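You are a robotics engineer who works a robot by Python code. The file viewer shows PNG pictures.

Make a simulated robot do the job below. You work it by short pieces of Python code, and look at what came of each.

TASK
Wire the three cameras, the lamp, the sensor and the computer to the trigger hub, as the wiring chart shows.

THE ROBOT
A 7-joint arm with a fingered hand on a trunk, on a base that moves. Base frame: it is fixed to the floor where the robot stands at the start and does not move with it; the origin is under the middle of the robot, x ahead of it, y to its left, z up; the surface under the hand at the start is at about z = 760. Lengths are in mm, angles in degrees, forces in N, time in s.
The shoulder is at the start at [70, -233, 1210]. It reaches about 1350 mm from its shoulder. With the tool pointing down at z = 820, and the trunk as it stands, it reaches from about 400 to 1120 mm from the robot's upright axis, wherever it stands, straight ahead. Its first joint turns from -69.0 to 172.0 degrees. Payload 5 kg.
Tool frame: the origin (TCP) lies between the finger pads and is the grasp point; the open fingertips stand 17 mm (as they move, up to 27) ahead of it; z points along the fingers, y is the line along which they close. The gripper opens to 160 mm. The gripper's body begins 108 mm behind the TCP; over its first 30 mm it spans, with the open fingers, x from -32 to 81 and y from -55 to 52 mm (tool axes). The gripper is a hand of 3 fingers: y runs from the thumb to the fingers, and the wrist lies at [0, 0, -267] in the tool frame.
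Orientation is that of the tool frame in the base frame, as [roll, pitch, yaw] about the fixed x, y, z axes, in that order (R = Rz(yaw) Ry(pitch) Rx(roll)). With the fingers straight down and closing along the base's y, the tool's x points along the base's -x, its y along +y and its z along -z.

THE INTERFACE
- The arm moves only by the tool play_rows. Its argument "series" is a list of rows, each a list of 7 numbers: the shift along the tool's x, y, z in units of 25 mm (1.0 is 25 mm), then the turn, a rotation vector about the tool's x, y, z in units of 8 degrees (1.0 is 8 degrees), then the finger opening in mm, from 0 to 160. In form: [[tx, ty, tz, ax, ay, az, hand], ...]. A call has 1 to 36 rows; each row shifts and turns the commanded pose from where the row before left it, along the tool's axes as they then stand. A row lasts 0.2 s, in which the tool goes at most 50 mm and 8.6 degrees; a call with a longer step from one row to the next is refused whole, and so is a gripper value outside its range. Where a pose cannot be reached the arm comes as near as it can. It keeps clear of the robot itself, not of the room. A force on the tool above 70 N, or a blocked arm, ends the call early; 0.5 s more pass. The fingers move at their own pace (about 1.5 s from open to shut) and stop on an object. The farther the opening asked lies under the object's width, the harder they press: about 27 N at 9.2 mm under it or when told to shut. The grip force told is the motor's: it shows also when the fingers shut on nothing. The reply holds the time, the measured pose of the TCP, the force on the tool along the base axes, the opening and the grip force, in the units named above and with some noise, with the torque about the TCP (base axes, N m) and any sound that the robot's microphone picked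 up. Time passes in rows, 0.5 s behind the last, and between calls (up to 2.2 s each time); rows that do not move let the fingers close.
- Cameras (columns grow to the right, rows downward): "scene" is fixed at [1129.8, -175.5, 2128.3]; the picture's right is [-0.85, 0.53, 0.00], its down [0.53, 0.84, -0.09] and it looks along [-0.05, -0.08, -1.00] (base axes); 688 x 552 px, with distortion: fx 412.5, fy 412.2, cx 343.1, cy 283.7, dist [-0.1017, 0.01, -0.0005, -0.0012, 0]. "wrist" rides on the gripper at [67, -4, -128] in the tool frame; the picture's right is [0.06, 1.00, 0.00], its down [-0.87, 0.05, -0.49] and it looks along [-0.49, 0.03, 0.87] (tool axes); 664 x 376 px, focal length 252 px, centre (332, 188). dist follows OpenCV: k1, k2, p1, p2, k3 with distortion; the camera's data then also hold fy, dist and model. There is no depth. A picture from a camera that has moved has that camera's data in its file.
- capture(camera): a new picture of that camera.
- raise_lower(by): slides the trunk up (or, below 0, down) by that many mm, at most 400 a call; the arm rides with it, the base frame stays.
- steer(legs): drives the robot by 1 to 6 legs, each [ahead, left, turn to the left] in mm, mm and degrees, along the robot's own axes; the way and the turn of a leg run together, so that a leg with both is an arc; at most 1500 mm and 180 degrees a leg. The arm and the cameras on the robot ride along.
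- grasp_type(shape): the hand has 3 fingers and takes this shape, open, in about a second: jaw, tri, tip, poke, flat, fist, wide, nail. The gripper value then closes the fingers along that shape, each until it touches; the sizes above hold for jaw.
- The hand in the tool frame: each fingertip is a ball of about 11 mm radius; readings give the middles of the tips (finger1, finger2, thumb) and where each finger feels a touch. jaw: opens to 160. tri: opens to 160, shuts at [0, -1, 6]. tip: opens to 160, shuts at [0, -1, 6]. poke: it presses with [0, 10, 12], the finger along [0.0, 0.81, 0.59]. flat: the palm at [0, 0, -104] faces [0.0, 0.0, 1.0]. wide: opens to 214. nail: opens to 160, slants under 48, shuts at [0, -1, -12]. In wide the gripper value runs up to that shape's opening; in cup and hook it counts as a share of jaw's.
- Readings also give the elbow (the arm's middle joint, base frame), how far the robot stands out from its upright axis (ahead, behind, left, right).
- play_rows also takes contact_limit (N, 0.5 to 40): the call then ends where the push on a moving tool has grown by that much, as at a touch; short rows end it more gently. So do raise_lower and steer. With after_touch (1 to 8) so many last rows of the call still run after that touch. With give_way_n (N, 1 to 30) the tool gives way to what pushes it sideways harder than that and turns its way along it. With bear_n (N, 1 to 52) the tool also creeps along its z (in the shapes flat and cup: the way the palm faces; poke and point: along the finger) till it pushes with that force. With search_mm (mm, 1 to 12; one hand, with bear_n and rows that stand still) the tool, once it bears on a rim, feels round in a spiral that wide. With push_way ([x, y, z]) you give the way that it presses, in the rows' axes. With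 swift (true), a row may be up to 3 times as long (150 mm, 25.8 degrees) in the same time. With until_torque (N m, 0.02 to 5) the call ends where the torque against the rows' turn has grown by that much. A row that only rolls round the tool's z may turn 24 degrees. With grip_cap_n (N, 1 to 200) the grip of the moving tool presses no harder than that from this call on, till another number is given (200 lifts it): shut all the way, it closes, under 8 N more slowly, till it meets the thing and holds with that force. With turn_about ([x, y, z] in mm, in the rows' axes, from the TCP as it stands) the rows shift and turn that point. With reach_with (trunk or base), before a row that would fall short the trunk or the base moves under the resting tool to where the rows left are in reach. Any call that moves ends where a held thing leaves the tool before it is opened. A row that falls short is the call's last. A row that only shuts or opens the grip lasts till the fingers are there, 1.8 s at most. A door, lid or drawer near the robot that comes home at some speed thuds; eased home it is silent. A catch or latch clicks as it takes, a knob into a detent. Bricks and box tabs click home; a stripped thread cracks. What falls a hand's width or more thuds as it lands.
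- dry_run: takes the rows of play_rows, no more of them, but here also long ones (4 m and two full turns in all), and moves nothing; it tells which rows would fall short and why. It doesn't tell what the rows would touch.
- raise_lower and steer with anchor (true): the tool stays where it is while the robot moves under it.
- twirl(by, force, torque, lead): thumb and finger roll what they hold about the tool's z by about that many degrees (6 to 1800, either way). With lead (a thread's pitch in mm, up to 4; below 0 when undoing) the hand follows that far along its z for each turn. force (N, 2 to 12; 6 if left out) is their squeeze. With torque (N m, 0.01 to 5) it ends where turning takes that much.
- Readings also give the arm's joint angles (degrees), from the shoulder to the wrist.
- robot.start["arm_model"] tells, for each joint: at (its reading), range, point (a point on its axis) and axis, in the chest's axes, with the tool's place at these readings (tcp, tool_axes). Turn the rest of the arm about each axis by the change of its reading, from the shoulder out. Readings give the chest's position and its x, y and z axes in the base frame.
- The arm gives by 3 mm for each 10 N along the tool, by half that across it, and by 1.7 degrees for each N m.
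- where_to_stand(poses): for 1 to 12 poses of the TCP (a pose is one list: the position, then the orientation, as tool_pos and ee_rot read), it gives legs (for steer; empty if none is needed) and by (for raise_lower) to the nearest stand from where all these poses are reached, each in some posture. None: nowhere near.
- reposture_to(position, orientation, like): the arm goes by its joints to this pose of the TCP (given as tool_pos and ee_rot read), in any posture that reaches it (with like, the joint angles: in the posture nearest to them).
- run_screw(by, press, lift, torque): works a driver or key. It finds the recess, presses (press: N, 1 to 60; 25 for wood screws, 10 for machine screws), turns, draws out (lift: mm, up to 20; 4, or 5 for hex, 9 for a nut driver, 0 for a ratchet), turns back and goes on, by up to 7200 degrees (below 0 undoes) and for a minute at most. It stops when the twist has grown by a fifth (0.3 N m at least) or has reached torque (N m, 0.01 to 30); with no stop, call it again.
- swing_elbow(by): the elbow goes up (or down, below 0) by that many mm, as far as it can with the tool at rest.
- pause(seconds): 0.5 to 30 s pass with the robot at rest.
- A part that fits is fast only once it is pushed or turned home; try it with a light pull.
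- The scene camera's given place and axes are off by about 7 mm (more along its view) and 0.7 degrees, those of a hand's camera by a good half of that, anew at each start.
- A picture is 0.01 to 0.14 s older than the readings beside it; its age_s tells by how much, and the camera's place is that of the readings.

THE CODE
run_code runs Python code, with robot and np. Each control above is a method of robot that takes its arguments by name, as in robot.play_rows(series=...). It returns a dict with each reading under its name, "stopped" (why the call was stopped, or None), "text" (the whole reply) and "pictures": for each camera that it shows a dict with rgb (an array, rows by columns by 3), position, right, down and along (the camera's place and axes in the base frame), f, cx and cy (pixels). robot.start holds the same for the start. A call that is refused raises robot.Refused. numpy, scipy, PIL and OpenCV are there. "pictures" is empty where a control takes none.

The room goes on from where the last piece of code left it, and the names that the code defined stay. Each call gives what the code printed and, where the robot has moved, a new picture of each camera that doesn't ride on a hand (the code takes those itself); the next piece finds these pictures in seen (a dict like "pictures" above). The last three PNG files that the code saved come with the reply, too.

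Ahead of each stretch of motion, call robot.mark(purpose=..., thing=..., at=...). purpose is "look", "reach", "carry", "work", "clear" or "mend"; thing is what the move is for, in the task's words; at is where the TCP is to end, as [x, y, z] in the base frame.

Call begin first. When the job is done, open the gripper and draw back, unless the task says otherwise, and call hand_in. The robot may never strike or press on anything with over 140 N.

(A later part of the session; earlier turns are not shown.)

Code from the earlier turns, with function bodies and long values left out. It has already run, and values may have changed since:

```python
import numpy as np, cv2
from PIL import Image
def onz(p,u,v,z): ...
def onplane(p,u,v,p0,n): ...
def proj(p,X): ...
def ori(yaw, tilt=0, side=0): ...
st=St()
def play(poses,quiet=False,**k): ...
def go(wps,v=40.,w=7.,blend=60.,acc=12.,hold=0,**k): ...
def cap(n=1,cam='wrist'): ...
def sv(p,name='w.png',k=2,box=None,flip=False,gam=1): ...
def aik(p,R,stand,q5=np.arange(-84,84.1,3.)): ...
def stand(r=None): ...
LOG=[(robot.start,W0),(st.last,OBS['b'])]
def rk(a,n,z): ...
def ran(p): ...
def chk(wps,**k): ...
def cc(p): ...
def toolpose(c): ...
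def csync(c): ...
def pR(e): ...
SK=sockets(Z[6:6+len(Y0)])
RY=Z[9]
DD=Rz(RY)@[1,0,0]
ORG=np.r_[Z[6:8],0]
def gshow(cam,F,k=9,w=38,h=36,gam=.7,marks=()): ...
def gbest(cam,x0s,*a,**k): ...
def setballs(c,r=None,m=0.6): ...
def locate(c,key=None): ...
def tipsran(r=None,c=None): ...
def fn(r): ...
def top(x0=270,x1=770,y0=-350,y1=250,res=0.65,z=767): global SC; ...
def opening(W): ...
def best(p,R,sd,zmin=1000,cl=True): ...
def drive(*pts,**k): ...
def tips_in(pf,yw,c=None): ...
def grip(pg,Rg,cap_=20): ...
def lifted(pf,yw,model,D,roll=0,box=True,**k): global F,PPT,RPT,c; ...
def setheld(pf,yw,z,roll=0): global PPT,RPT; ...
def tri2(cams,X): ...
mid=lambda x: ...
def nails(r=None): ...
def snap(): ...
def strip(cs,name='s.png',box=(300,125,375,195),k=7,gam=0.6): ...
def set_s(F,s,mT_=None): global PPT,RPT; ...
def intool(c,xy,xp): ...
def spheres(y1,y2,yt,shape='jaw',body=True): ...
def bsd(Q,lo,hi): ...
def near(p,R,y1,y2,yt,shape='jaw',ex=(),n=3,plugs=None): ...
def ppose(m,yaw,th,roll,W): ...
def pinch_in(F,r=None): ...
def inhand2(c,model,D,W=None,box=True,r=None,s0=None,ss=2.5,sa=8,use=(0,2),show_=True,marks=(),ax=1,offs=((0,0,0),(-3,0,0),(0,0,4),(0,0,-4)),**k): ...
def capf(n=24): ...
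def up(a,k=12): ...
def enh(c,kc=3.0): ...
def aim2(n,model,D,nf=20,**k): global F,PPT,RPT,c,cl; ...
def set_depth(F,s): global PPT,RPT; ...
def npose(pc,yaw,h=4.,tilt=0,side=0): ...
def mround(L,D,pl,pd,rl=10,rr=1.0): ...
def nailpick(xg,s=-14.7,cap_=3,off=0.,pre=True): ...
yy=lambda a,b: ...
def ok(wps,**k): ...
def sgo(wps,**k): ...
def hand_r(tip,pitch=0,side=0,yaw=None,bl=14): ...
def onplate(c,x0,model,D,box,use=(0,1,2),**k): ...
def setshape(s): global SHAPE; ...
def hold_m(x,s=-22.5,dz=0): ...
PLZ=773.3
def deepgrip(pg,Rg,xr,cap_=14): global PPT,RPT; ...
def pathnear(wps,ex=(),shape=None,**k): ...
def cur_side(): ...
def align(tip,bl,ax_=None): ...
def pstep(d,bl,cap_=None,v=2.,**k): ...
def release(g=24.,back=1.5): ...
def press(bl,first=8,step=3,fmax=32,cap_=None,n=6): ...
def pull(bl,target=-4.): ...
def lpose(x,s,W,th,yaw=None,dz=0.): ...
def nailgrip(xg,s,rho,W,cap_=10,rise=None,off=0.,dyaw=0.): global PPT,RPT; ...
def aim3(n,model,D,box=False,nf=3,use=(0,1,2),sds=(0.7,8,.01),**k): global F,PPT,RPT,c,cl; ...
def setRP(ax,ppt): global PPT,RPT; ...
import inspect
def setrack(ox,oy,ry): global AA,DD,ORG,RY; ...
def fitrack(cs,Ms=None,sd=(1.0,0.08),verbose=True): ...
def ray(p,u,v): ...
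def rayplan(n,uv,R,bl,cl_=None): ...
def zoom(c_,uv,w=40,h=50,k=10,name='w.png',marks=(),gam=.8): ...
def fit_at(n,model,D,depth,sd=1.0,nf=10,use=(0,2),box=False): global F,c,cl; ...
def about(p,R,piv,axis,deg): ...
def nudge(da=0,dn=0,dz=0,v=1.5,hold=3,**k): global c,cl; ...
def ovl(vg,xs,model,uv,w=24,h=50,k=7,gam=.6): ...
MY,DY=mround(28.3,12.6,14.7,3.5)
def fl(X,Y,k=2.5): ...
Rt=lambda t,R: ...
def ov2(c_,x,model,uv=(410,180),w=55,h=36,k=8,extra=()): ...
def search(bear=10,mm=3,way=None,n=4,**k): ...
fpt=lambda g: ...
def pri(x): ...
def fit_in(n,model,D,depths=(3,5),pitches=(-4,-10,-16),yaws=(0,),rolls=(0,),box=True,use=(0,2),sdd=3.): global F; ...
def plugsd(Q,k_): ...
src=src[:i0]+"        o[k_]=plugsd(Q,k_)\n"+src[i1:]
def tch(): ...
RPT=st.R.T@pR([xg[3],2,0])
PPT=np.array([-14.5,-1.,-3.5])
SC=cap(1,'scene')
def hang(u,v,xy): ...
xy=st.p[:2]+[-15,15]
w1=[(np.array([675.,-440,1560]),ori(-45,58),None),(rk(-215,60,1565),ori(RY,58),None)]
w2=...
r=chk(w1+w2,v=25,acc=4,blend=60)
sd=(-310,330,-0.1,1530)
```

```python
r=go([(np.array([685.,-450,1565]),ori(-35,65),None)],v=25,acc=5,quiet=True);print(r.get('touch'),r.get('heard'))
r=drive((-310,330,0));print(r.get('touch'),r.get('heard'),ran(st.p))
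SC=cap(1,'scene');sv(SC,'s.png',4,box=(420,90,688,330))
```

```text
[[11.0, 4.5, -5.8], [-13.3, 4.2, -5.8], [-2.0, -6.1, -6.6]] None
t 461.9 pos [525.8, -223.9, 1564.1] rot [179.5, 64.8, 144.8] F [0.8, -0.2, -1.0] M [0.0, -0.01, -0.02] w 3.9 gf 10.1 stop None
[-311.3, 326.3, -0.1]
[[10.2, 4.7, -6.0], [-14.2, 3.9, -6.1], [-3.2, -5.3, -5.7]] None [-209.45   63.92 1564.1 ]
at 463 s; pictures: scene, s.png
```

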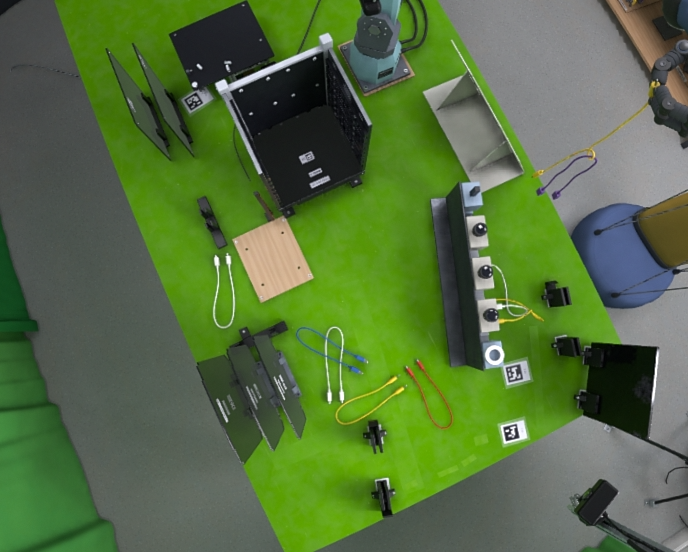

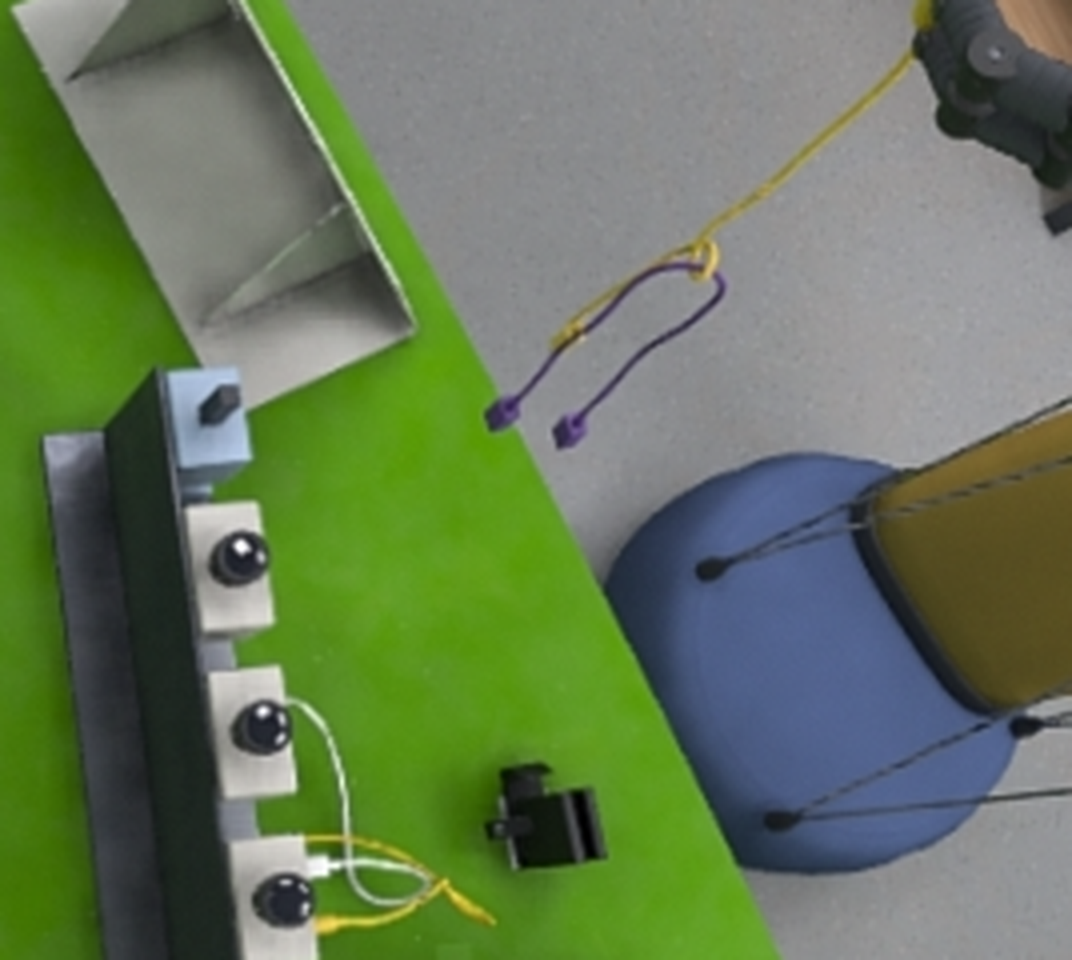

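```python
xy=st.p[:2]+[-20,14]
SC=cap(1,'scene')
w2=[(rk(-212,68,1320),ori(RY-3,58),None),(rk(-110,72,1175),ori(RY,50),None),(rk(-100,215,1010),ori(RY,42),None)]
r=sgo(w2,v=24,acc=5,blend=50,quiet=True);print(fn(r),r.get('touch'),r.get('heard'),r['joint angles'],r['elbow'])
top(330,760,-330,200,0.5)
```

```text
31 clear (229, 'holder1') | every row is in reach
[-0.27  0.31 -0.7 ] [[11.1, 5.2, -5.9], [-13.9, 5.0, -4.9], [-2.6, -6.5, -5.9]] None [9.7, 29.3, -27.0, 116.7, 65.8, -84.9, -97.8] [-121.8, -167.4, 1046.8]
at 473 s; pictures: scene, o.png
```

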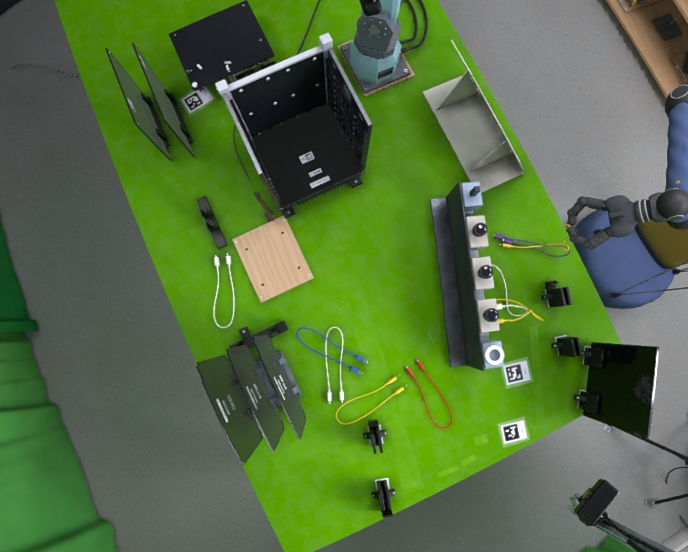

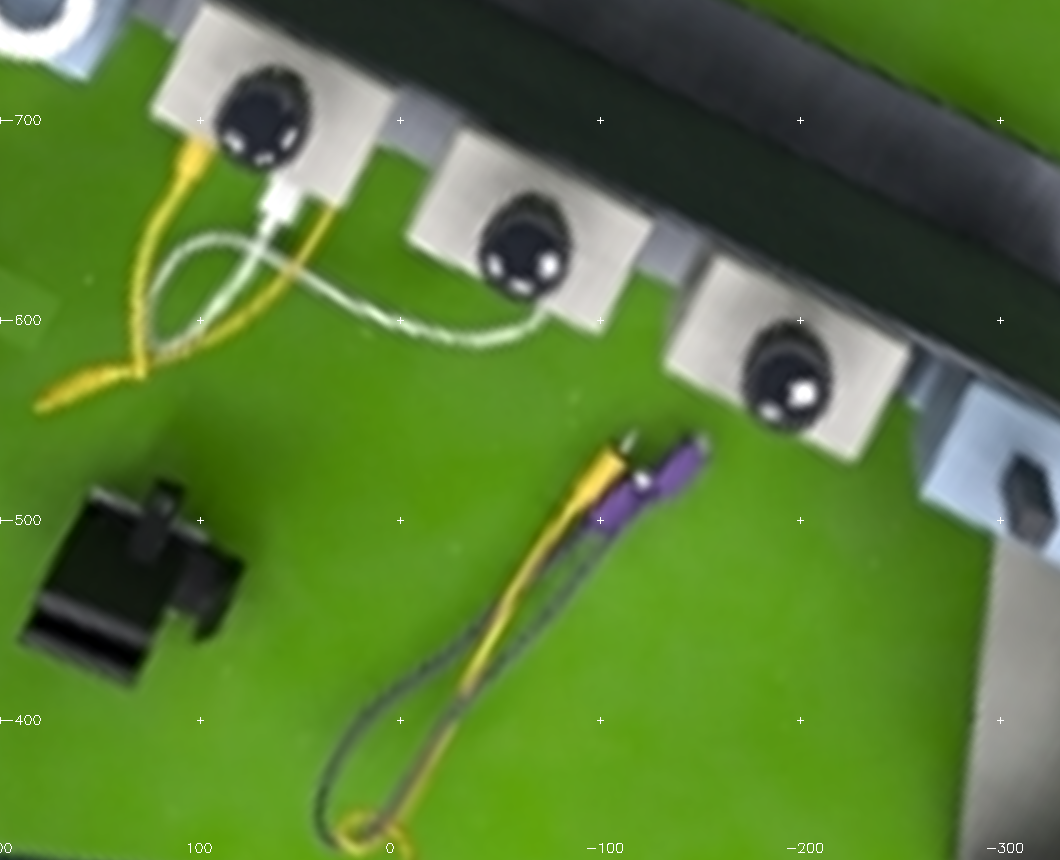

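```python
setRP([-1,0,0.03],[-14.5,-1.,-4.6])
def platepose(a_,hh=6.3,nf=13.5,pitch=-9.,dz=0.,yaw=0.):
    Rpl=pR([RY+yaw,pitch,0]);R=Rpl@RPT.T;front=rk(a_,nf,PLZ+hh/np.cos(np.radians(pitch))+(19.7-nf)*np.tan(np.radians(-pitch))+dz)
    return front-R@PPT,R
pp,Rp=platepose(-185)
ft=np.array(st.last['fingertips']);print(near(pp,Rp,*ft[:,1],'nail',n=4),near(pp,Rp,23,23,-26,'nail',n=4))
wps=[(rk(-150,130,880),ori(RY,26),None),(pp+[0,0,22]-DD*12,Rp,None),(pp+[0,0,7],Rp,None)]
r=sgo(wps,v=24,acc=5,blend=40,hold=1,quiet=True);print(fn(r),r.get('touch'),r['joint angles'],r['elbow'])
c=capf(4);LOG.append((st.last,c));cl=locate(c);sv(c,'w.png',2.5,flip=True);print(ran(toolpose(cl)[0]),ran(st.p))
```

```text
[(4.5, 'hub', 'f20.0'), (6.0, 'plate', 'th0.0'), (12.6, 'table', 'f10.0'), (16.3, 'tops', 'palm')] [(4.5, 'hub', 'f20.0'), (6.0, 'plate', 'th0.0'), (12.6, 'table', 'f10.0'), (16.3, 'tops', 'palm')]
17 clear (7, 'rack') | every row is in reach
[ 0.41  4.34 -0.5 ] [[10.9, 6.4, -6.3], [-12.2, 3.7, -5.9], [-3.3, -5.7, -5.6]] [29.1, 6.0, 19.1, 63.8, 33.1, -80.5, -116.7] [63.5, 26.3, 1060.6]
sockets [] shift [0. 0. 0. 0. 0. 0.] res None
[-182.53   27.08  780.94] [-184.     26.89  780.44]
at 479 s; pictures: scene, w.png
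```

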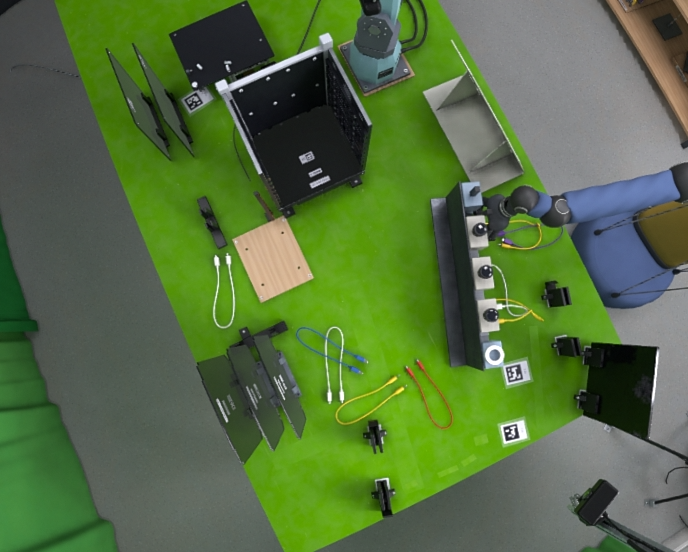

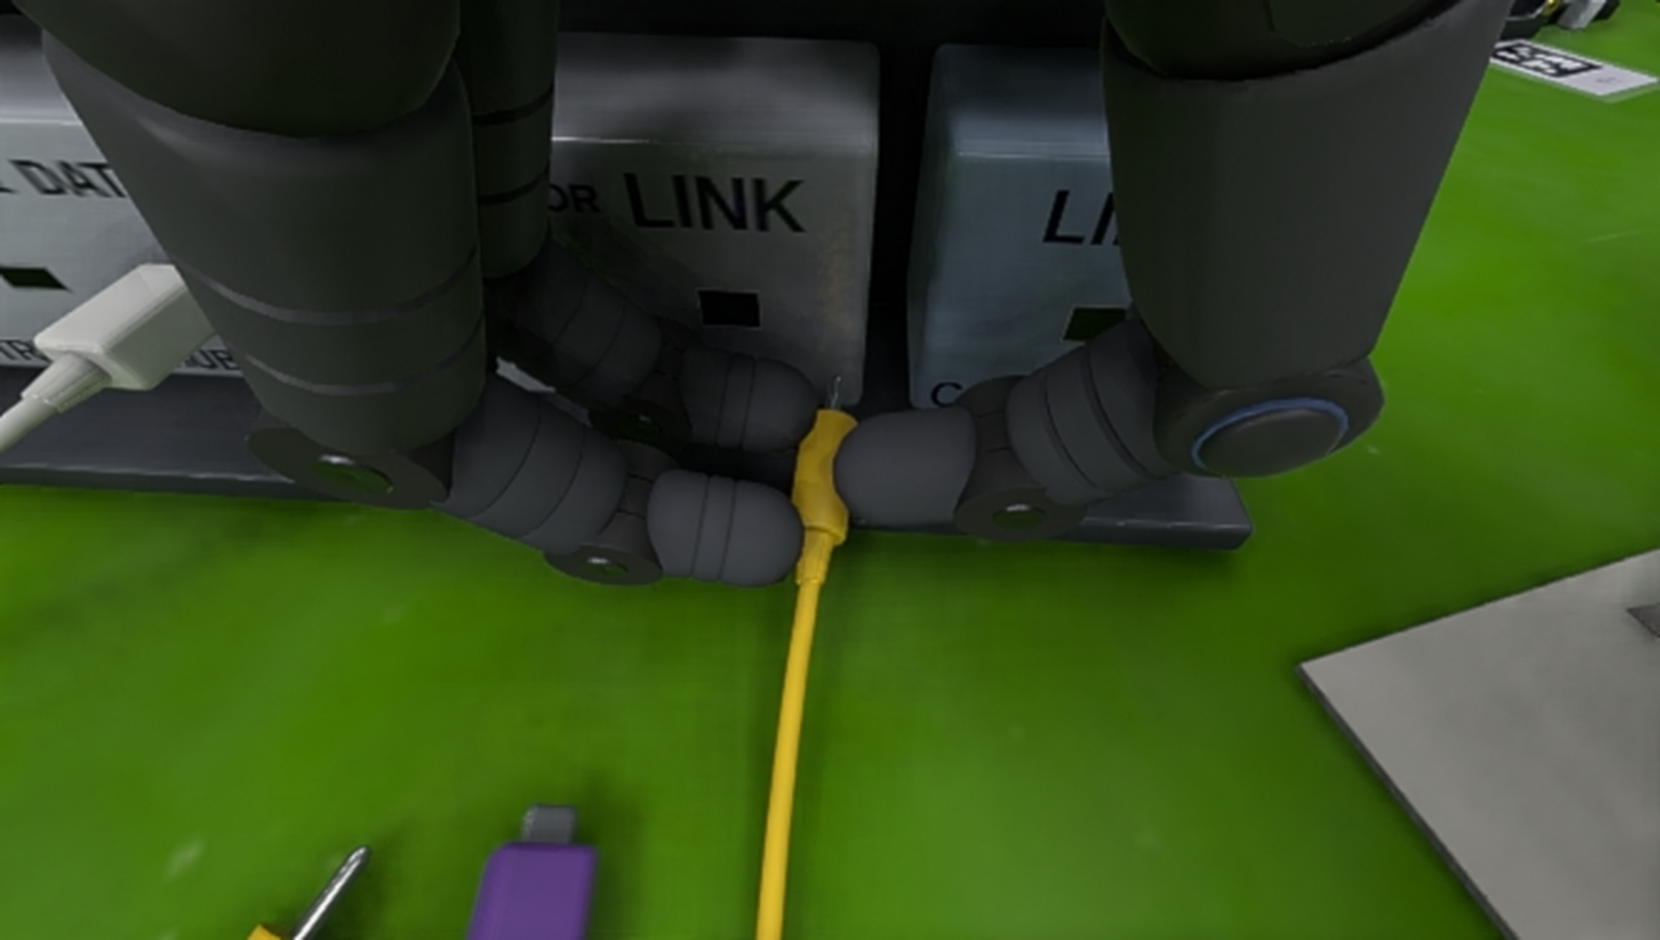

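```python
vg=cc(c);print(proj(vg,SK['H_LINK']),fl(730,309),proj(vg,SK['H_D1']),fl(25,278));print(ran(onplane(vg,*fl(868,350),ORG,DD)),ran(onplane(vg,*fl(910,350),ORG,DD)),ran(onz(vg,*fl(1000,522),PLZ)))
pp,Rp=platepose(-196,nf=14.5)
r=go([(st.p-DD*4,None,None),(pp+[0,0,5]-DD*2,Rp,None),(pp+[0,0,2.5],Rp,None)],v=5,acc=3,blend=3,quiet=True);print(fn(r))
r=go([(pp-[0,0,4],Rp,None)],v=0.8,acc=0.8,contact_limit=1.5,quiet=True);print(fn(r),ran(st.p),ran(pp))
```

```text
[[371.02 250.93]] (371.5, 251.9) [[649.12 263.55]] (653.5, 264.3)
[-191.04    0.    802.33] [-200.65    0.    802.9 ] [-224.66   25.69  773.3 ]
[-0.72 -0.8  -0.8 ]
time_s: 484.9
tool_pos: [565.9, -227.6, 771.8]
ee_rot: [179.7, 10.8, 153.6]
wrist_force: [-0.1, -0.3, 1.2]
moment: [-0.01, -0.01, 0.01]
width: 4.0
finger_force: 10.0
shape: nail
fingertips: [[14.7, 12.4, -11.6], [-15.2, 11.8, -12.2], [0.1, -14.0, -13.1]]
touch: [[10.5, 4.4, -4.5], [-14.8, 4.3, -7.1], [-3.2, -6.2, -5.6]]
joint angles: [28.9, 6.2, 20.4, 63.1, 31.7, -79.7, -116.7]
elbow: [62.4, 19.5, 1060.2]
joints allow a turn about the tool's z of: [360.0, -240.0]
trunk travel left (down, up): [-922.0, 18.0]
robot x, y, heading: [-311.2, 326.2, -0.1]
stands out: [927.0, 280.0, 280.0, 634.0]
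chest position: [-303.2, 321.7, 1530.6]
chest axes: [[1.0, 0.0009, -0.0043], [-0.0009, 1.0, 0.0037], [0.0043, -0.0037, 1.0]]
stopped in row 7: the force on the tool changed by as much as was asked; the commanded pose now lies on the row's line, as far along as the tool got
[-0.31 -0.04  1.2 ] [-194.92   26.37  771.8 ] [-195.     27.89  773.29]
at 485 s; pictures: scene
```

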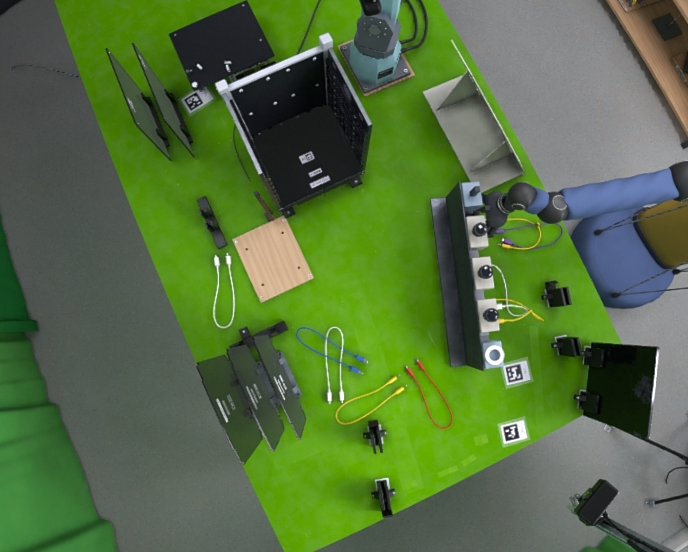

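```python
robot.mark(purpose='clear',thing='yellow plug on the rack foot',at=[float(v) for v in rk(-196,95,860)])
r=play([(st.p,st.R,22.)],quiet=True);print(fn(r),r.get('touch'))
cA=capf(3)
x0=np.r_[rk(-196,13.5,780.5),RY,-9,0]
pg,Rg,hg=ppose(hold_m(x0),RY,55,0,12.4)
pm=pg+[0,0,75]-DD*55
wps=[(st.p+[0,0,25]-DD*8,None,26.),(pm,Rg,120.)]
print(pathnear(wps,v=25,blend=20),near(pm,Rg,91,91,-92,'jaw'))
r=sgo(wps,v=25,blend=20,acc=7,quiet=True)
r=setshape('jaw')
cB=capf(8);LOG.append((st.last,cB));sv(cB,'w.png',2.5,flip=True);clB=locate(cB)
```

```text
[0.26 0.23 0.36] None
[('hub', (7.5, 'f20.0')), ('chartbase', (13.9, 'th2.0')), ('plate', (15.2, 'th0.0')), ('tops', (24.0, 'f22.0'))] [(19.8, 'chartbase', 'th0.0'), (33.0, 'chart', 'th2.0'), (46.6, 'tops', 'f2nail')]
11 clear (8, 'rack') | every row is in reach
sockets ['B_TRIG', 'B_DATA', 'C_DATA', 'OUT', 'H_T3', 'H_D1', 'H_D3', 'H_SENS', 'H_LINK', 'PC'] shift [-0.99  0.85  0.98 -0.01  0.03  0.05] res 0.12420659407587209
at 491 s; pictures: scene, w.png
```

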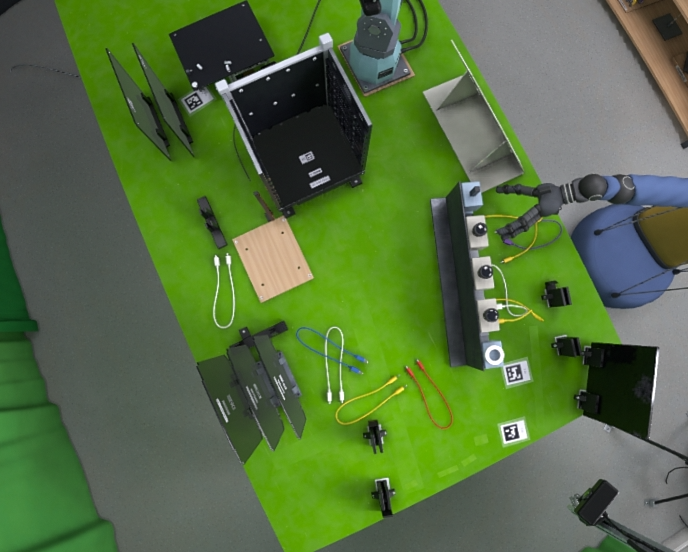

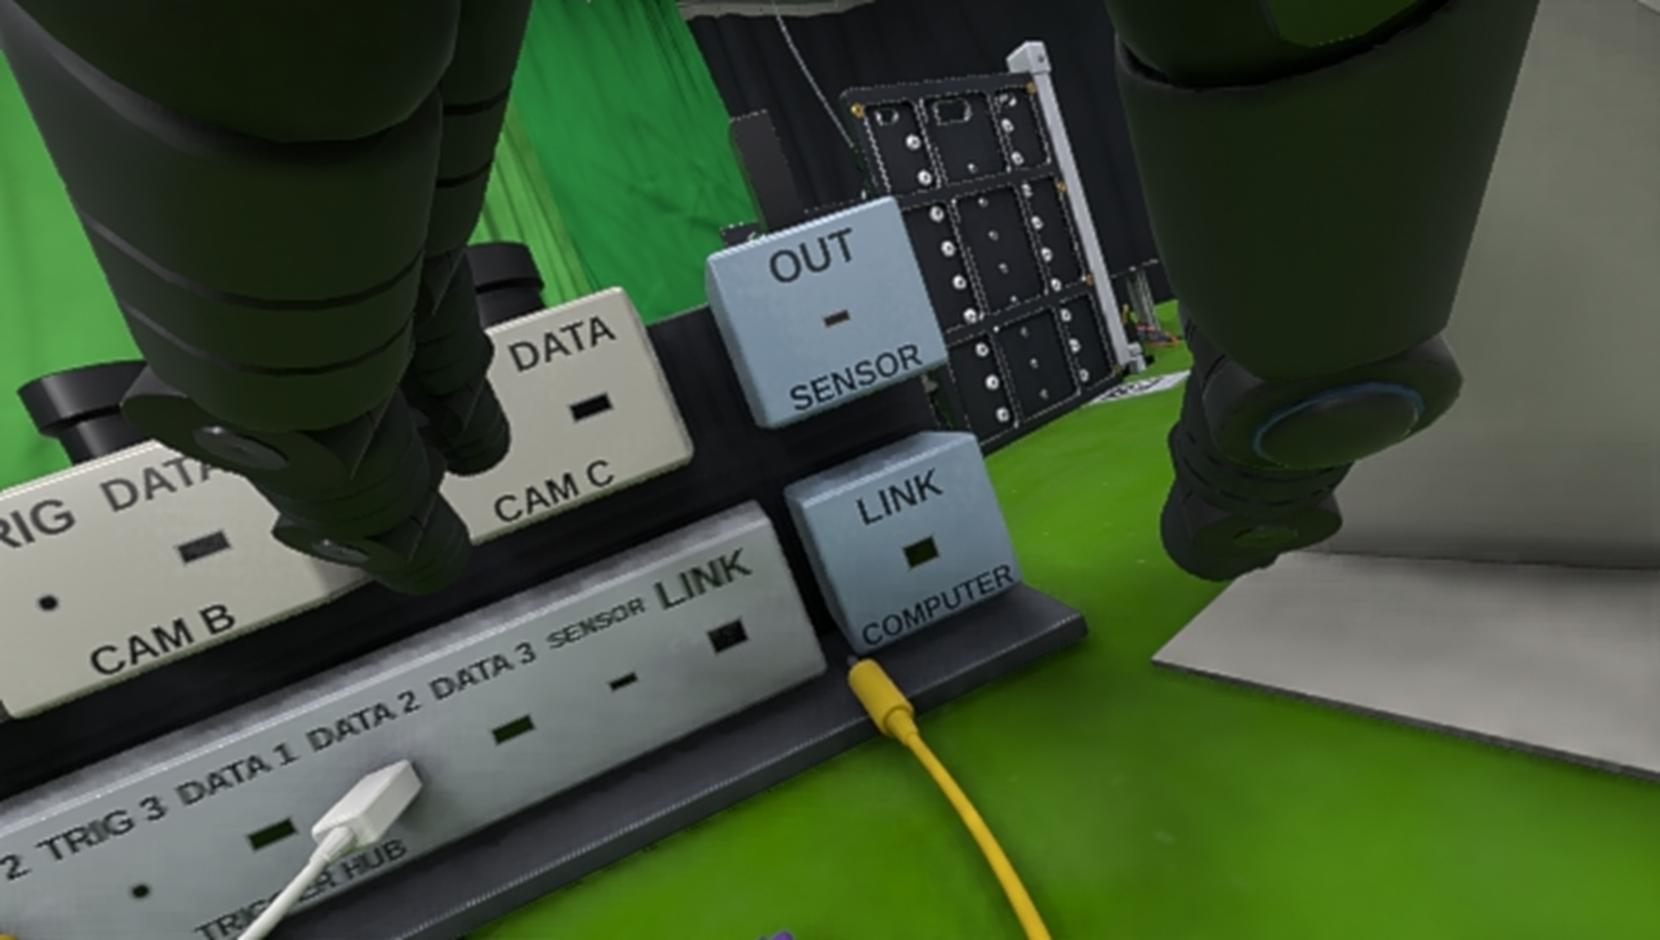

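```python
fitrack([cB,LOG[-8][1]] if 0 else [cB]);clB=locate(cB)
F=onplate(clB,x0,MY,DY,False,use=(0,2))
top(330,760,-330,200,0.5)
```

```text
rack [676.15 -63.28 -26.47] from start [ 5.73 10.22] -2.333862954598324 [['B_TRIG', 'B_DATA', 'C_DATA', 'OUT', 'H_T3', 'H_D1', 'H_D3', 'H_SENS', 'H_LINK', 'PC']] e [ 0.11  0.3  -0.04 -0.02  0.01  0.05] res 0.12491648870295596
sockets ['B_DATA', 'C_DATA', 'OUT', 'H_T3', 'H_D1', 'H_D3', 'H_SENS', 'H_LINK', 'PC'] shift [ 0.14  0.32 -0.04 -0.01  0.01  0.05] res 0.09142539223512358
sc 73 ran [-200.89   13.26  781.96] ypr [  5.33 -12.34   0.  ] sd [0.73 0.44 0.37 0.34 0.98 0.01]
at 491 s; pictures: f.png, o.png
```

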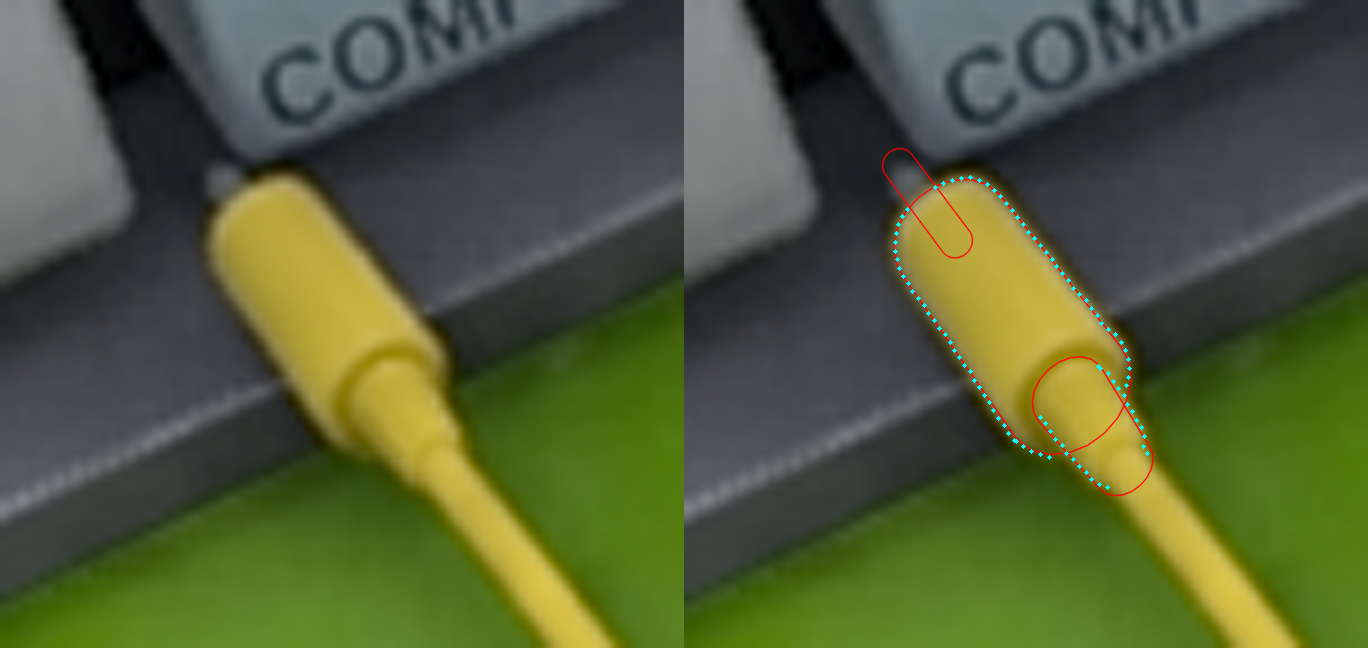

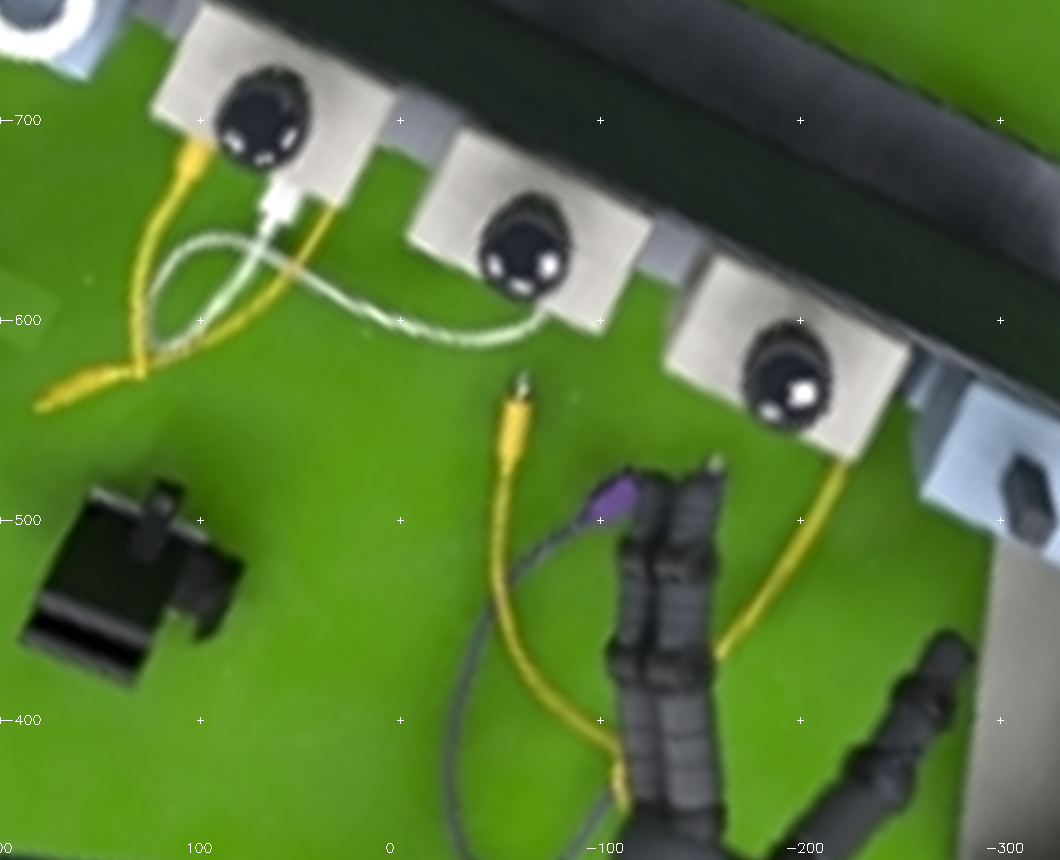

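```python
def platepre(x,cprev,model,D,W,box,th=55,roll=None,s=-22.5,via=(),use=(0,2)):
    global c,cl,F
    ro=(x[5] if box else 0) if roll is None else roll
    pg,Rg,hg=ppose(hold_m(x,s),x[3],th,ro,W);g=opening(W)+3
    wps=list(via)+[(pg+[0,0,30]-DD*18,Rg,g+6),(pg+[0,0,16]-DD*6,Rg,g)]
    print(pathnear(wps,v=18,blend=12),near(pg,Rg,g/2+10.5,g/2+10.5,-g/2-11,'jaw',n=4))
    r=sgo(wps,v=18,blend=12,acc=6,hold=2,quiet=True)
    c=capf(8);LOG.append((st.last,c));cl=locate(c);F=onplate(cl,x,model,D,box,use=use);x2=F['x'].copy()
    m=tri2([cc(cprev),cc(cl)],[mid(x),mid(x2)]);print('mid',ran(mid(x)),ran(mid(x2)),'tri',ran(m));csync(cl)
    return x2,m
robot.mark(purpose='reach',thing='yellow plug on the rack foot',at=[float(v) for v in pg])
x1=F['x'].copy()
x2,m=platepre(x1,clB,MY,DY,12.4,False);print(st.last['fingertips'])
```

```text
[('hub', (14.7, 'f2nail')), ('plate', (15.0, 'thnail')), ('table', (19.1, 'thnail')), ('chartbase', (25.8, 'th1.0'))] [(0.6, 'plate', 'thnail'), (3.1, 'table', 'thnail'), (8.7, 'hub', 'f2nail'), (26.6, 'chartbase', 'th2.0')]
7 clear (46, 'chart') | every row is in reach
sockets ['OUT', 'H_D3', 'PC'] shift [0.93 0.28 1.39 0.02 0.04 0.1 ] res 0.09879557998328892
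sc 83 ran [-200.65   15.11  782.08] ypr [  5.03 -10.95  -0.  ] sd [0.56 0.28 0.15 0.18 0.53 0.01]
mid [-202.16   26.88  778.97] [-201.85   28.8   779.42] tri [-202.04   26.65  778.78]
[[14.3, 21.5, 5.3], [-15.1, 21.5, 6.1], [0.0, -31.7, 4.7]]
at 493 s; pictures: scene, f.png
```

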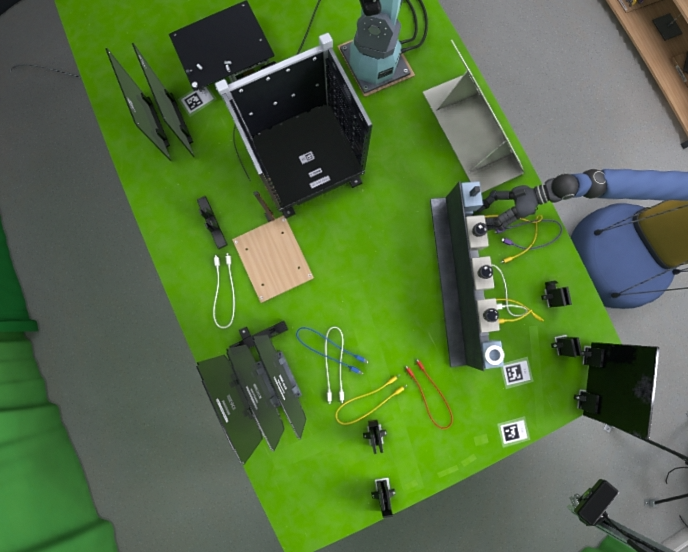

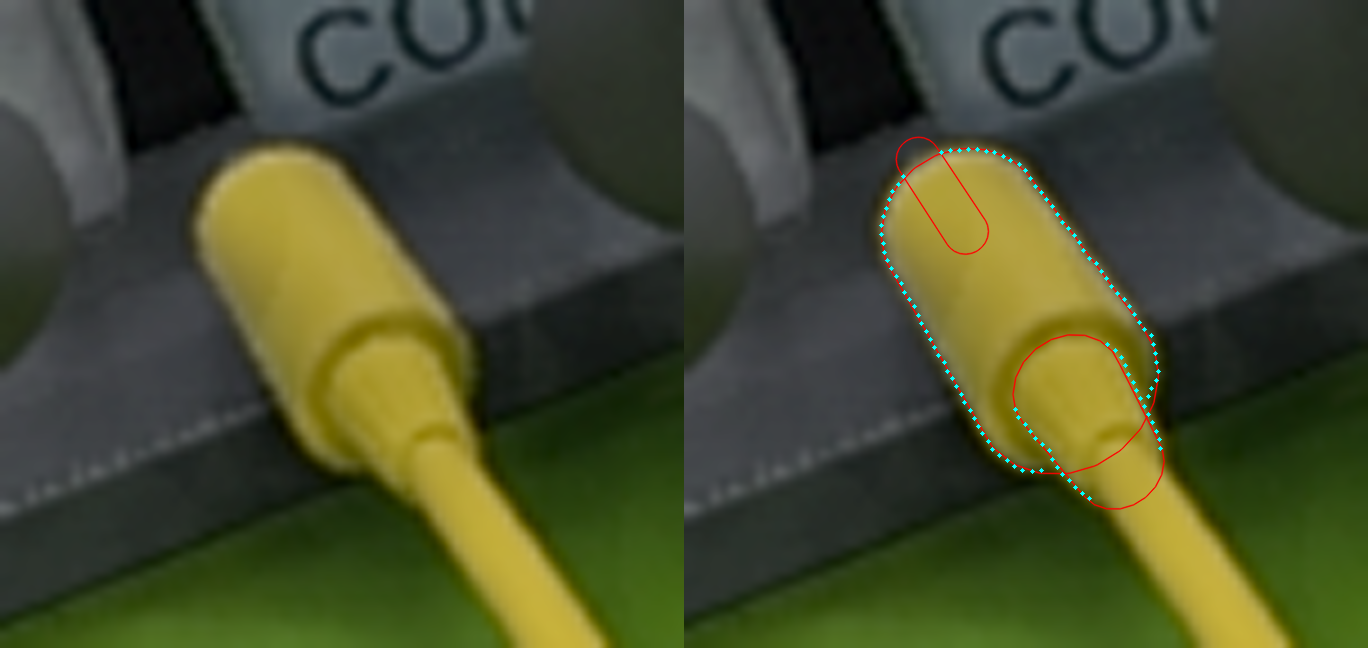

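```python
def plategrip(x2,m,W,th=57,roll=0.,s=-23.5,dz=0.):
    xr=x2.copy();xr[:3]+=m-mid(x2)
    pg,Rg,hg=ppose(hold_m(xr,s,dz),xr[3],th,roll,W);g=st.g
    print(near(pg,Rg,g/2+10.5,g/2+10.5,-g/2-11,'jaw',n=4))
    c_=deepgrip(pg,Rg,xr);return xr,c_
xr,c=plategrip(x2,m,12.6)
cl=locate(c);F=inhand2(cl,MY,DY,box=False)
```

```text
[(1.1, 'plate', 'thnail'), (3.2, 'table', 'thnail'), (10.1, 'hub', 'f2nail'), (27.4, 'chartbase', 'th2.0')]
down [-1.29  4.16  4.3 ] [None, None, [-4.6, -23.1, 18.2]]
light [-1.41  4.74  3.46] 4.5 [[15.0, 14.8, 5.4], [-15.2, 9.4, 5.9], [-0.6, -14.1, 3.5]] [[11.7, 6.3, 5.1], [-9.2, 6.9, 19.4], [-3.0, -14.7, 17.3]]
sockets ['H_D3', 'PC'] shift [ 1.24  0.44 -0.5  -0.01  0.02 -0.03] res 0.03375022153167606
sc 21 a,n,z [-199.27    8.98  781.33] ypr [ 18.47 -23.22  -0.  ] sd [0.95 0.51 0.19 0.95 1.19 0.01] moved [ 4.    1.21 -0.88] [ 13.44 -12.27  -0.  ]
 touches in plug [[-26.7, 12.5, 7.0], [-21.8, -14.6, 0.2]] balls [[-24.1, 21.3, 6.8], [-7.3, -0.1, 21.2], [-30.6, -10.8, 10.4]]
at 496 s; pictures: scene, f.png
```

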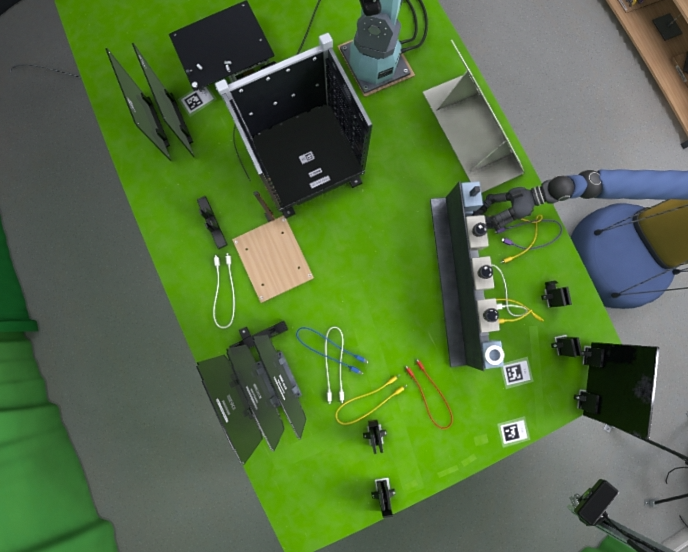

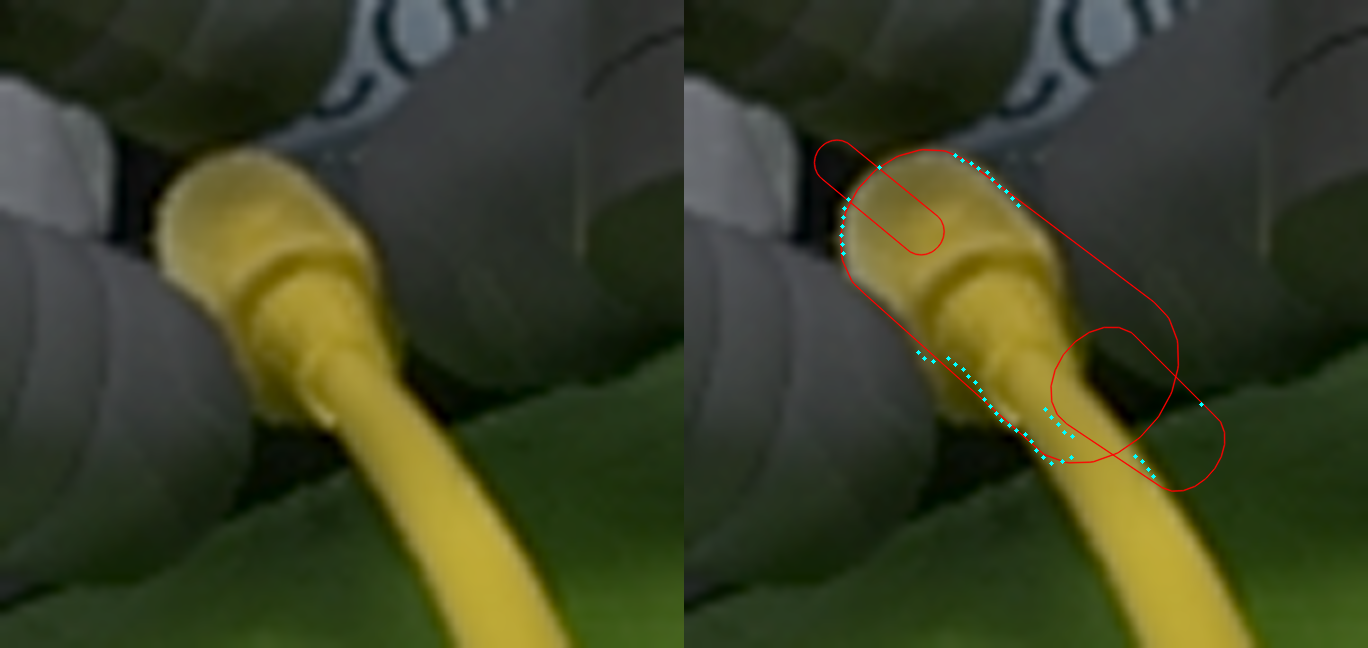

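```python
print(tch(),tipsran(c=cl))
vg=cc(cl);setballs(cl,m=0.3)
def pri(x): return [(ran(x[:3])[1]-13.3)/1.5,(x[3]-RY)/15,x[4]/15,x[5]/.01]
F=gbest(vg,[np.r_[rk(-200.5,13.3,z_),RY+y_,p_,0] for z_,y_,p_ in((781.5,0,-3),(781.5,-4,-5),(782,2,0),(781,-2,-7))],MY,DY,pri,box=False,use=(0,2));x=F['x'];print(F['sc'],ran(x[:3]),x[3:]-[RY,0,0],F['sd'])
pT,RT=toolpose(cl);F.update(RPT=RT.T@pR(x[3:]),PPT=RT.T@(x[:3]-pT));print(pinch_in(F))
Image.fromarray(gshow(vg,F)).save('f.png')
# plate edge from two views
vB=cc(clB)
def plane(cam,p1,p2):
    o,d1=ray(cam,*p1);_,d2=ray(cam,*p2);n_=np.cross(d1,d2);return o,n_/np.linalg.norm(n_)
for X,Yp in((400,915),(700,790),(1000,657)): print([ran(onz(vB,*fl(X,Yp),z_)).round(1) for z_ in(770,773.3)])
sv(cB,'w.png',8,box=(220,90,330,130),flip=True,gam=.6)
```

```text
[array([-196. ,   38.8,  777.2]), array([-202.3,   15.6,  785.2]), array([-219.5,   23.5,  772.9])] [[-186.96   39.26  778.12]
 [-204.14   23.27  797.89]
 [-219.7    36.17  778.85]]
36.65926627007365 [-200.05   13.71  780.89] [ 1.95 -0.2   0.  ] [1.12 0.55 0.14 0.23 0.5  0.01]
[[-25.1, 13.9, -2.7], [-9.6, -3.8, 17.0], [-23.1, -18.9, -2.0]]
[array([-26.6,   6.7, 770. ]), array([-30.9,  13. , 773.3])]
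[array([-132.9,   16.3,  770. ]), array([-134.3,   22.3,  773.3])]
[array([-249.4,   21.7,  770. ]), array([-247.5,   27.5,  773.3])]
at 496 s; pictures: f.png, w.png
```

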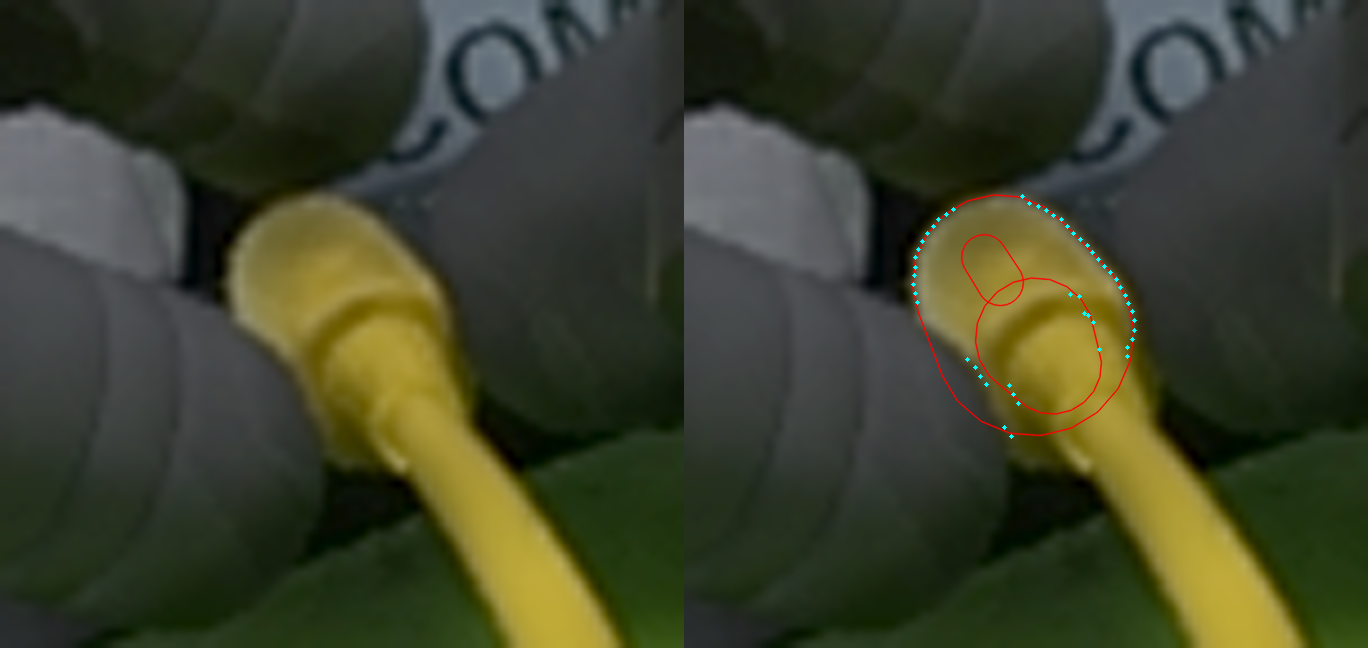

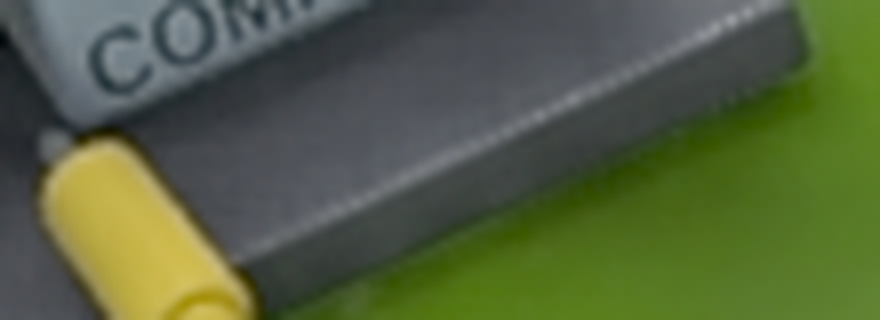

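```python
PLN=23.5;PLZ=773.
src=src.replace('(290,20,771.2)','(284,23.5,773.)').replace('(-290,-100,700)','(-284,-120,700)');exec(src)
s2=inspect.getsource(onplate).replace('19.7','PLN');exec(s2)
def platepose(a_,hh=6.3,nf=16.5,pitch=-9.,dz=0.,yaw=0.):
    Rpl=pR([RY+yaw,pitch,0]);R=Rpl@RPT.T;front=rk(a_,nf,PLZ+hh/np.cos(np.radians(pitch))+(PLN-nf)*np.tan(np.radians(-pitch))+dz)
    return front-R@PPT,R
xr=np.r_[rk(-200.5,13.7,779.8),RY+3,-5,0];RPT,PPT=RT.T@pR(xr[3:]),RT.T@(xr[:3]-pT)
robot.mark(purpose='carry',thing='yellow plug to HUB TRIG 3',at=[float(v) for v in rk(40,40,818)])
r=go([(st.p+[0,0,2]-DD*2.5,None,None),(st.p+[0,0,22]-DD*22,None,None)],v=6,acc=3,blend=3,hold=1,grip_cap_n=10,quiet=True);print(fn(r),r['finger_force'],r['fingertips'],r.get('touch'))
c=capf(4);LOG.append((st.last,c));cl=locate(c);F=inhand2(cl,MY,DY,box=False)
```

```text
[0.67 0.45 0.2 ] 10.2 [[15.6, 15.0, 7.1], [-14.5, 3.9, 2.6], [0.2, -11.2, 4.0]] [[10.8, 8.3, 5.5], None, [4.3, -2.7, 4.9]]
sockets ['OUT', 'H_D3'] shift [ 1.21  0.82 -0.78 -0.01  0.03  0.02] res 0.02053877104702906
sc 29 a,n,z [-198.27   30.74  802.16] ypr [ 4.86 -7.56  0.08] sd [1.57 0.73 0.17 0.3  0.82 0.01] moved [3.83 1.76 0.96] [ 1.66 -2.49 -0.  ]
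 touches in plug [[-27.4, 6.2, 1.0], [-26.8, -6.5, 1.5]] balls [[-27.3, 14.5, -0.7], [-15.6, -9.3, 18.0], [-27.2, -16.0, 1.6]]
at 498 s; pictures: scene, f.png
```

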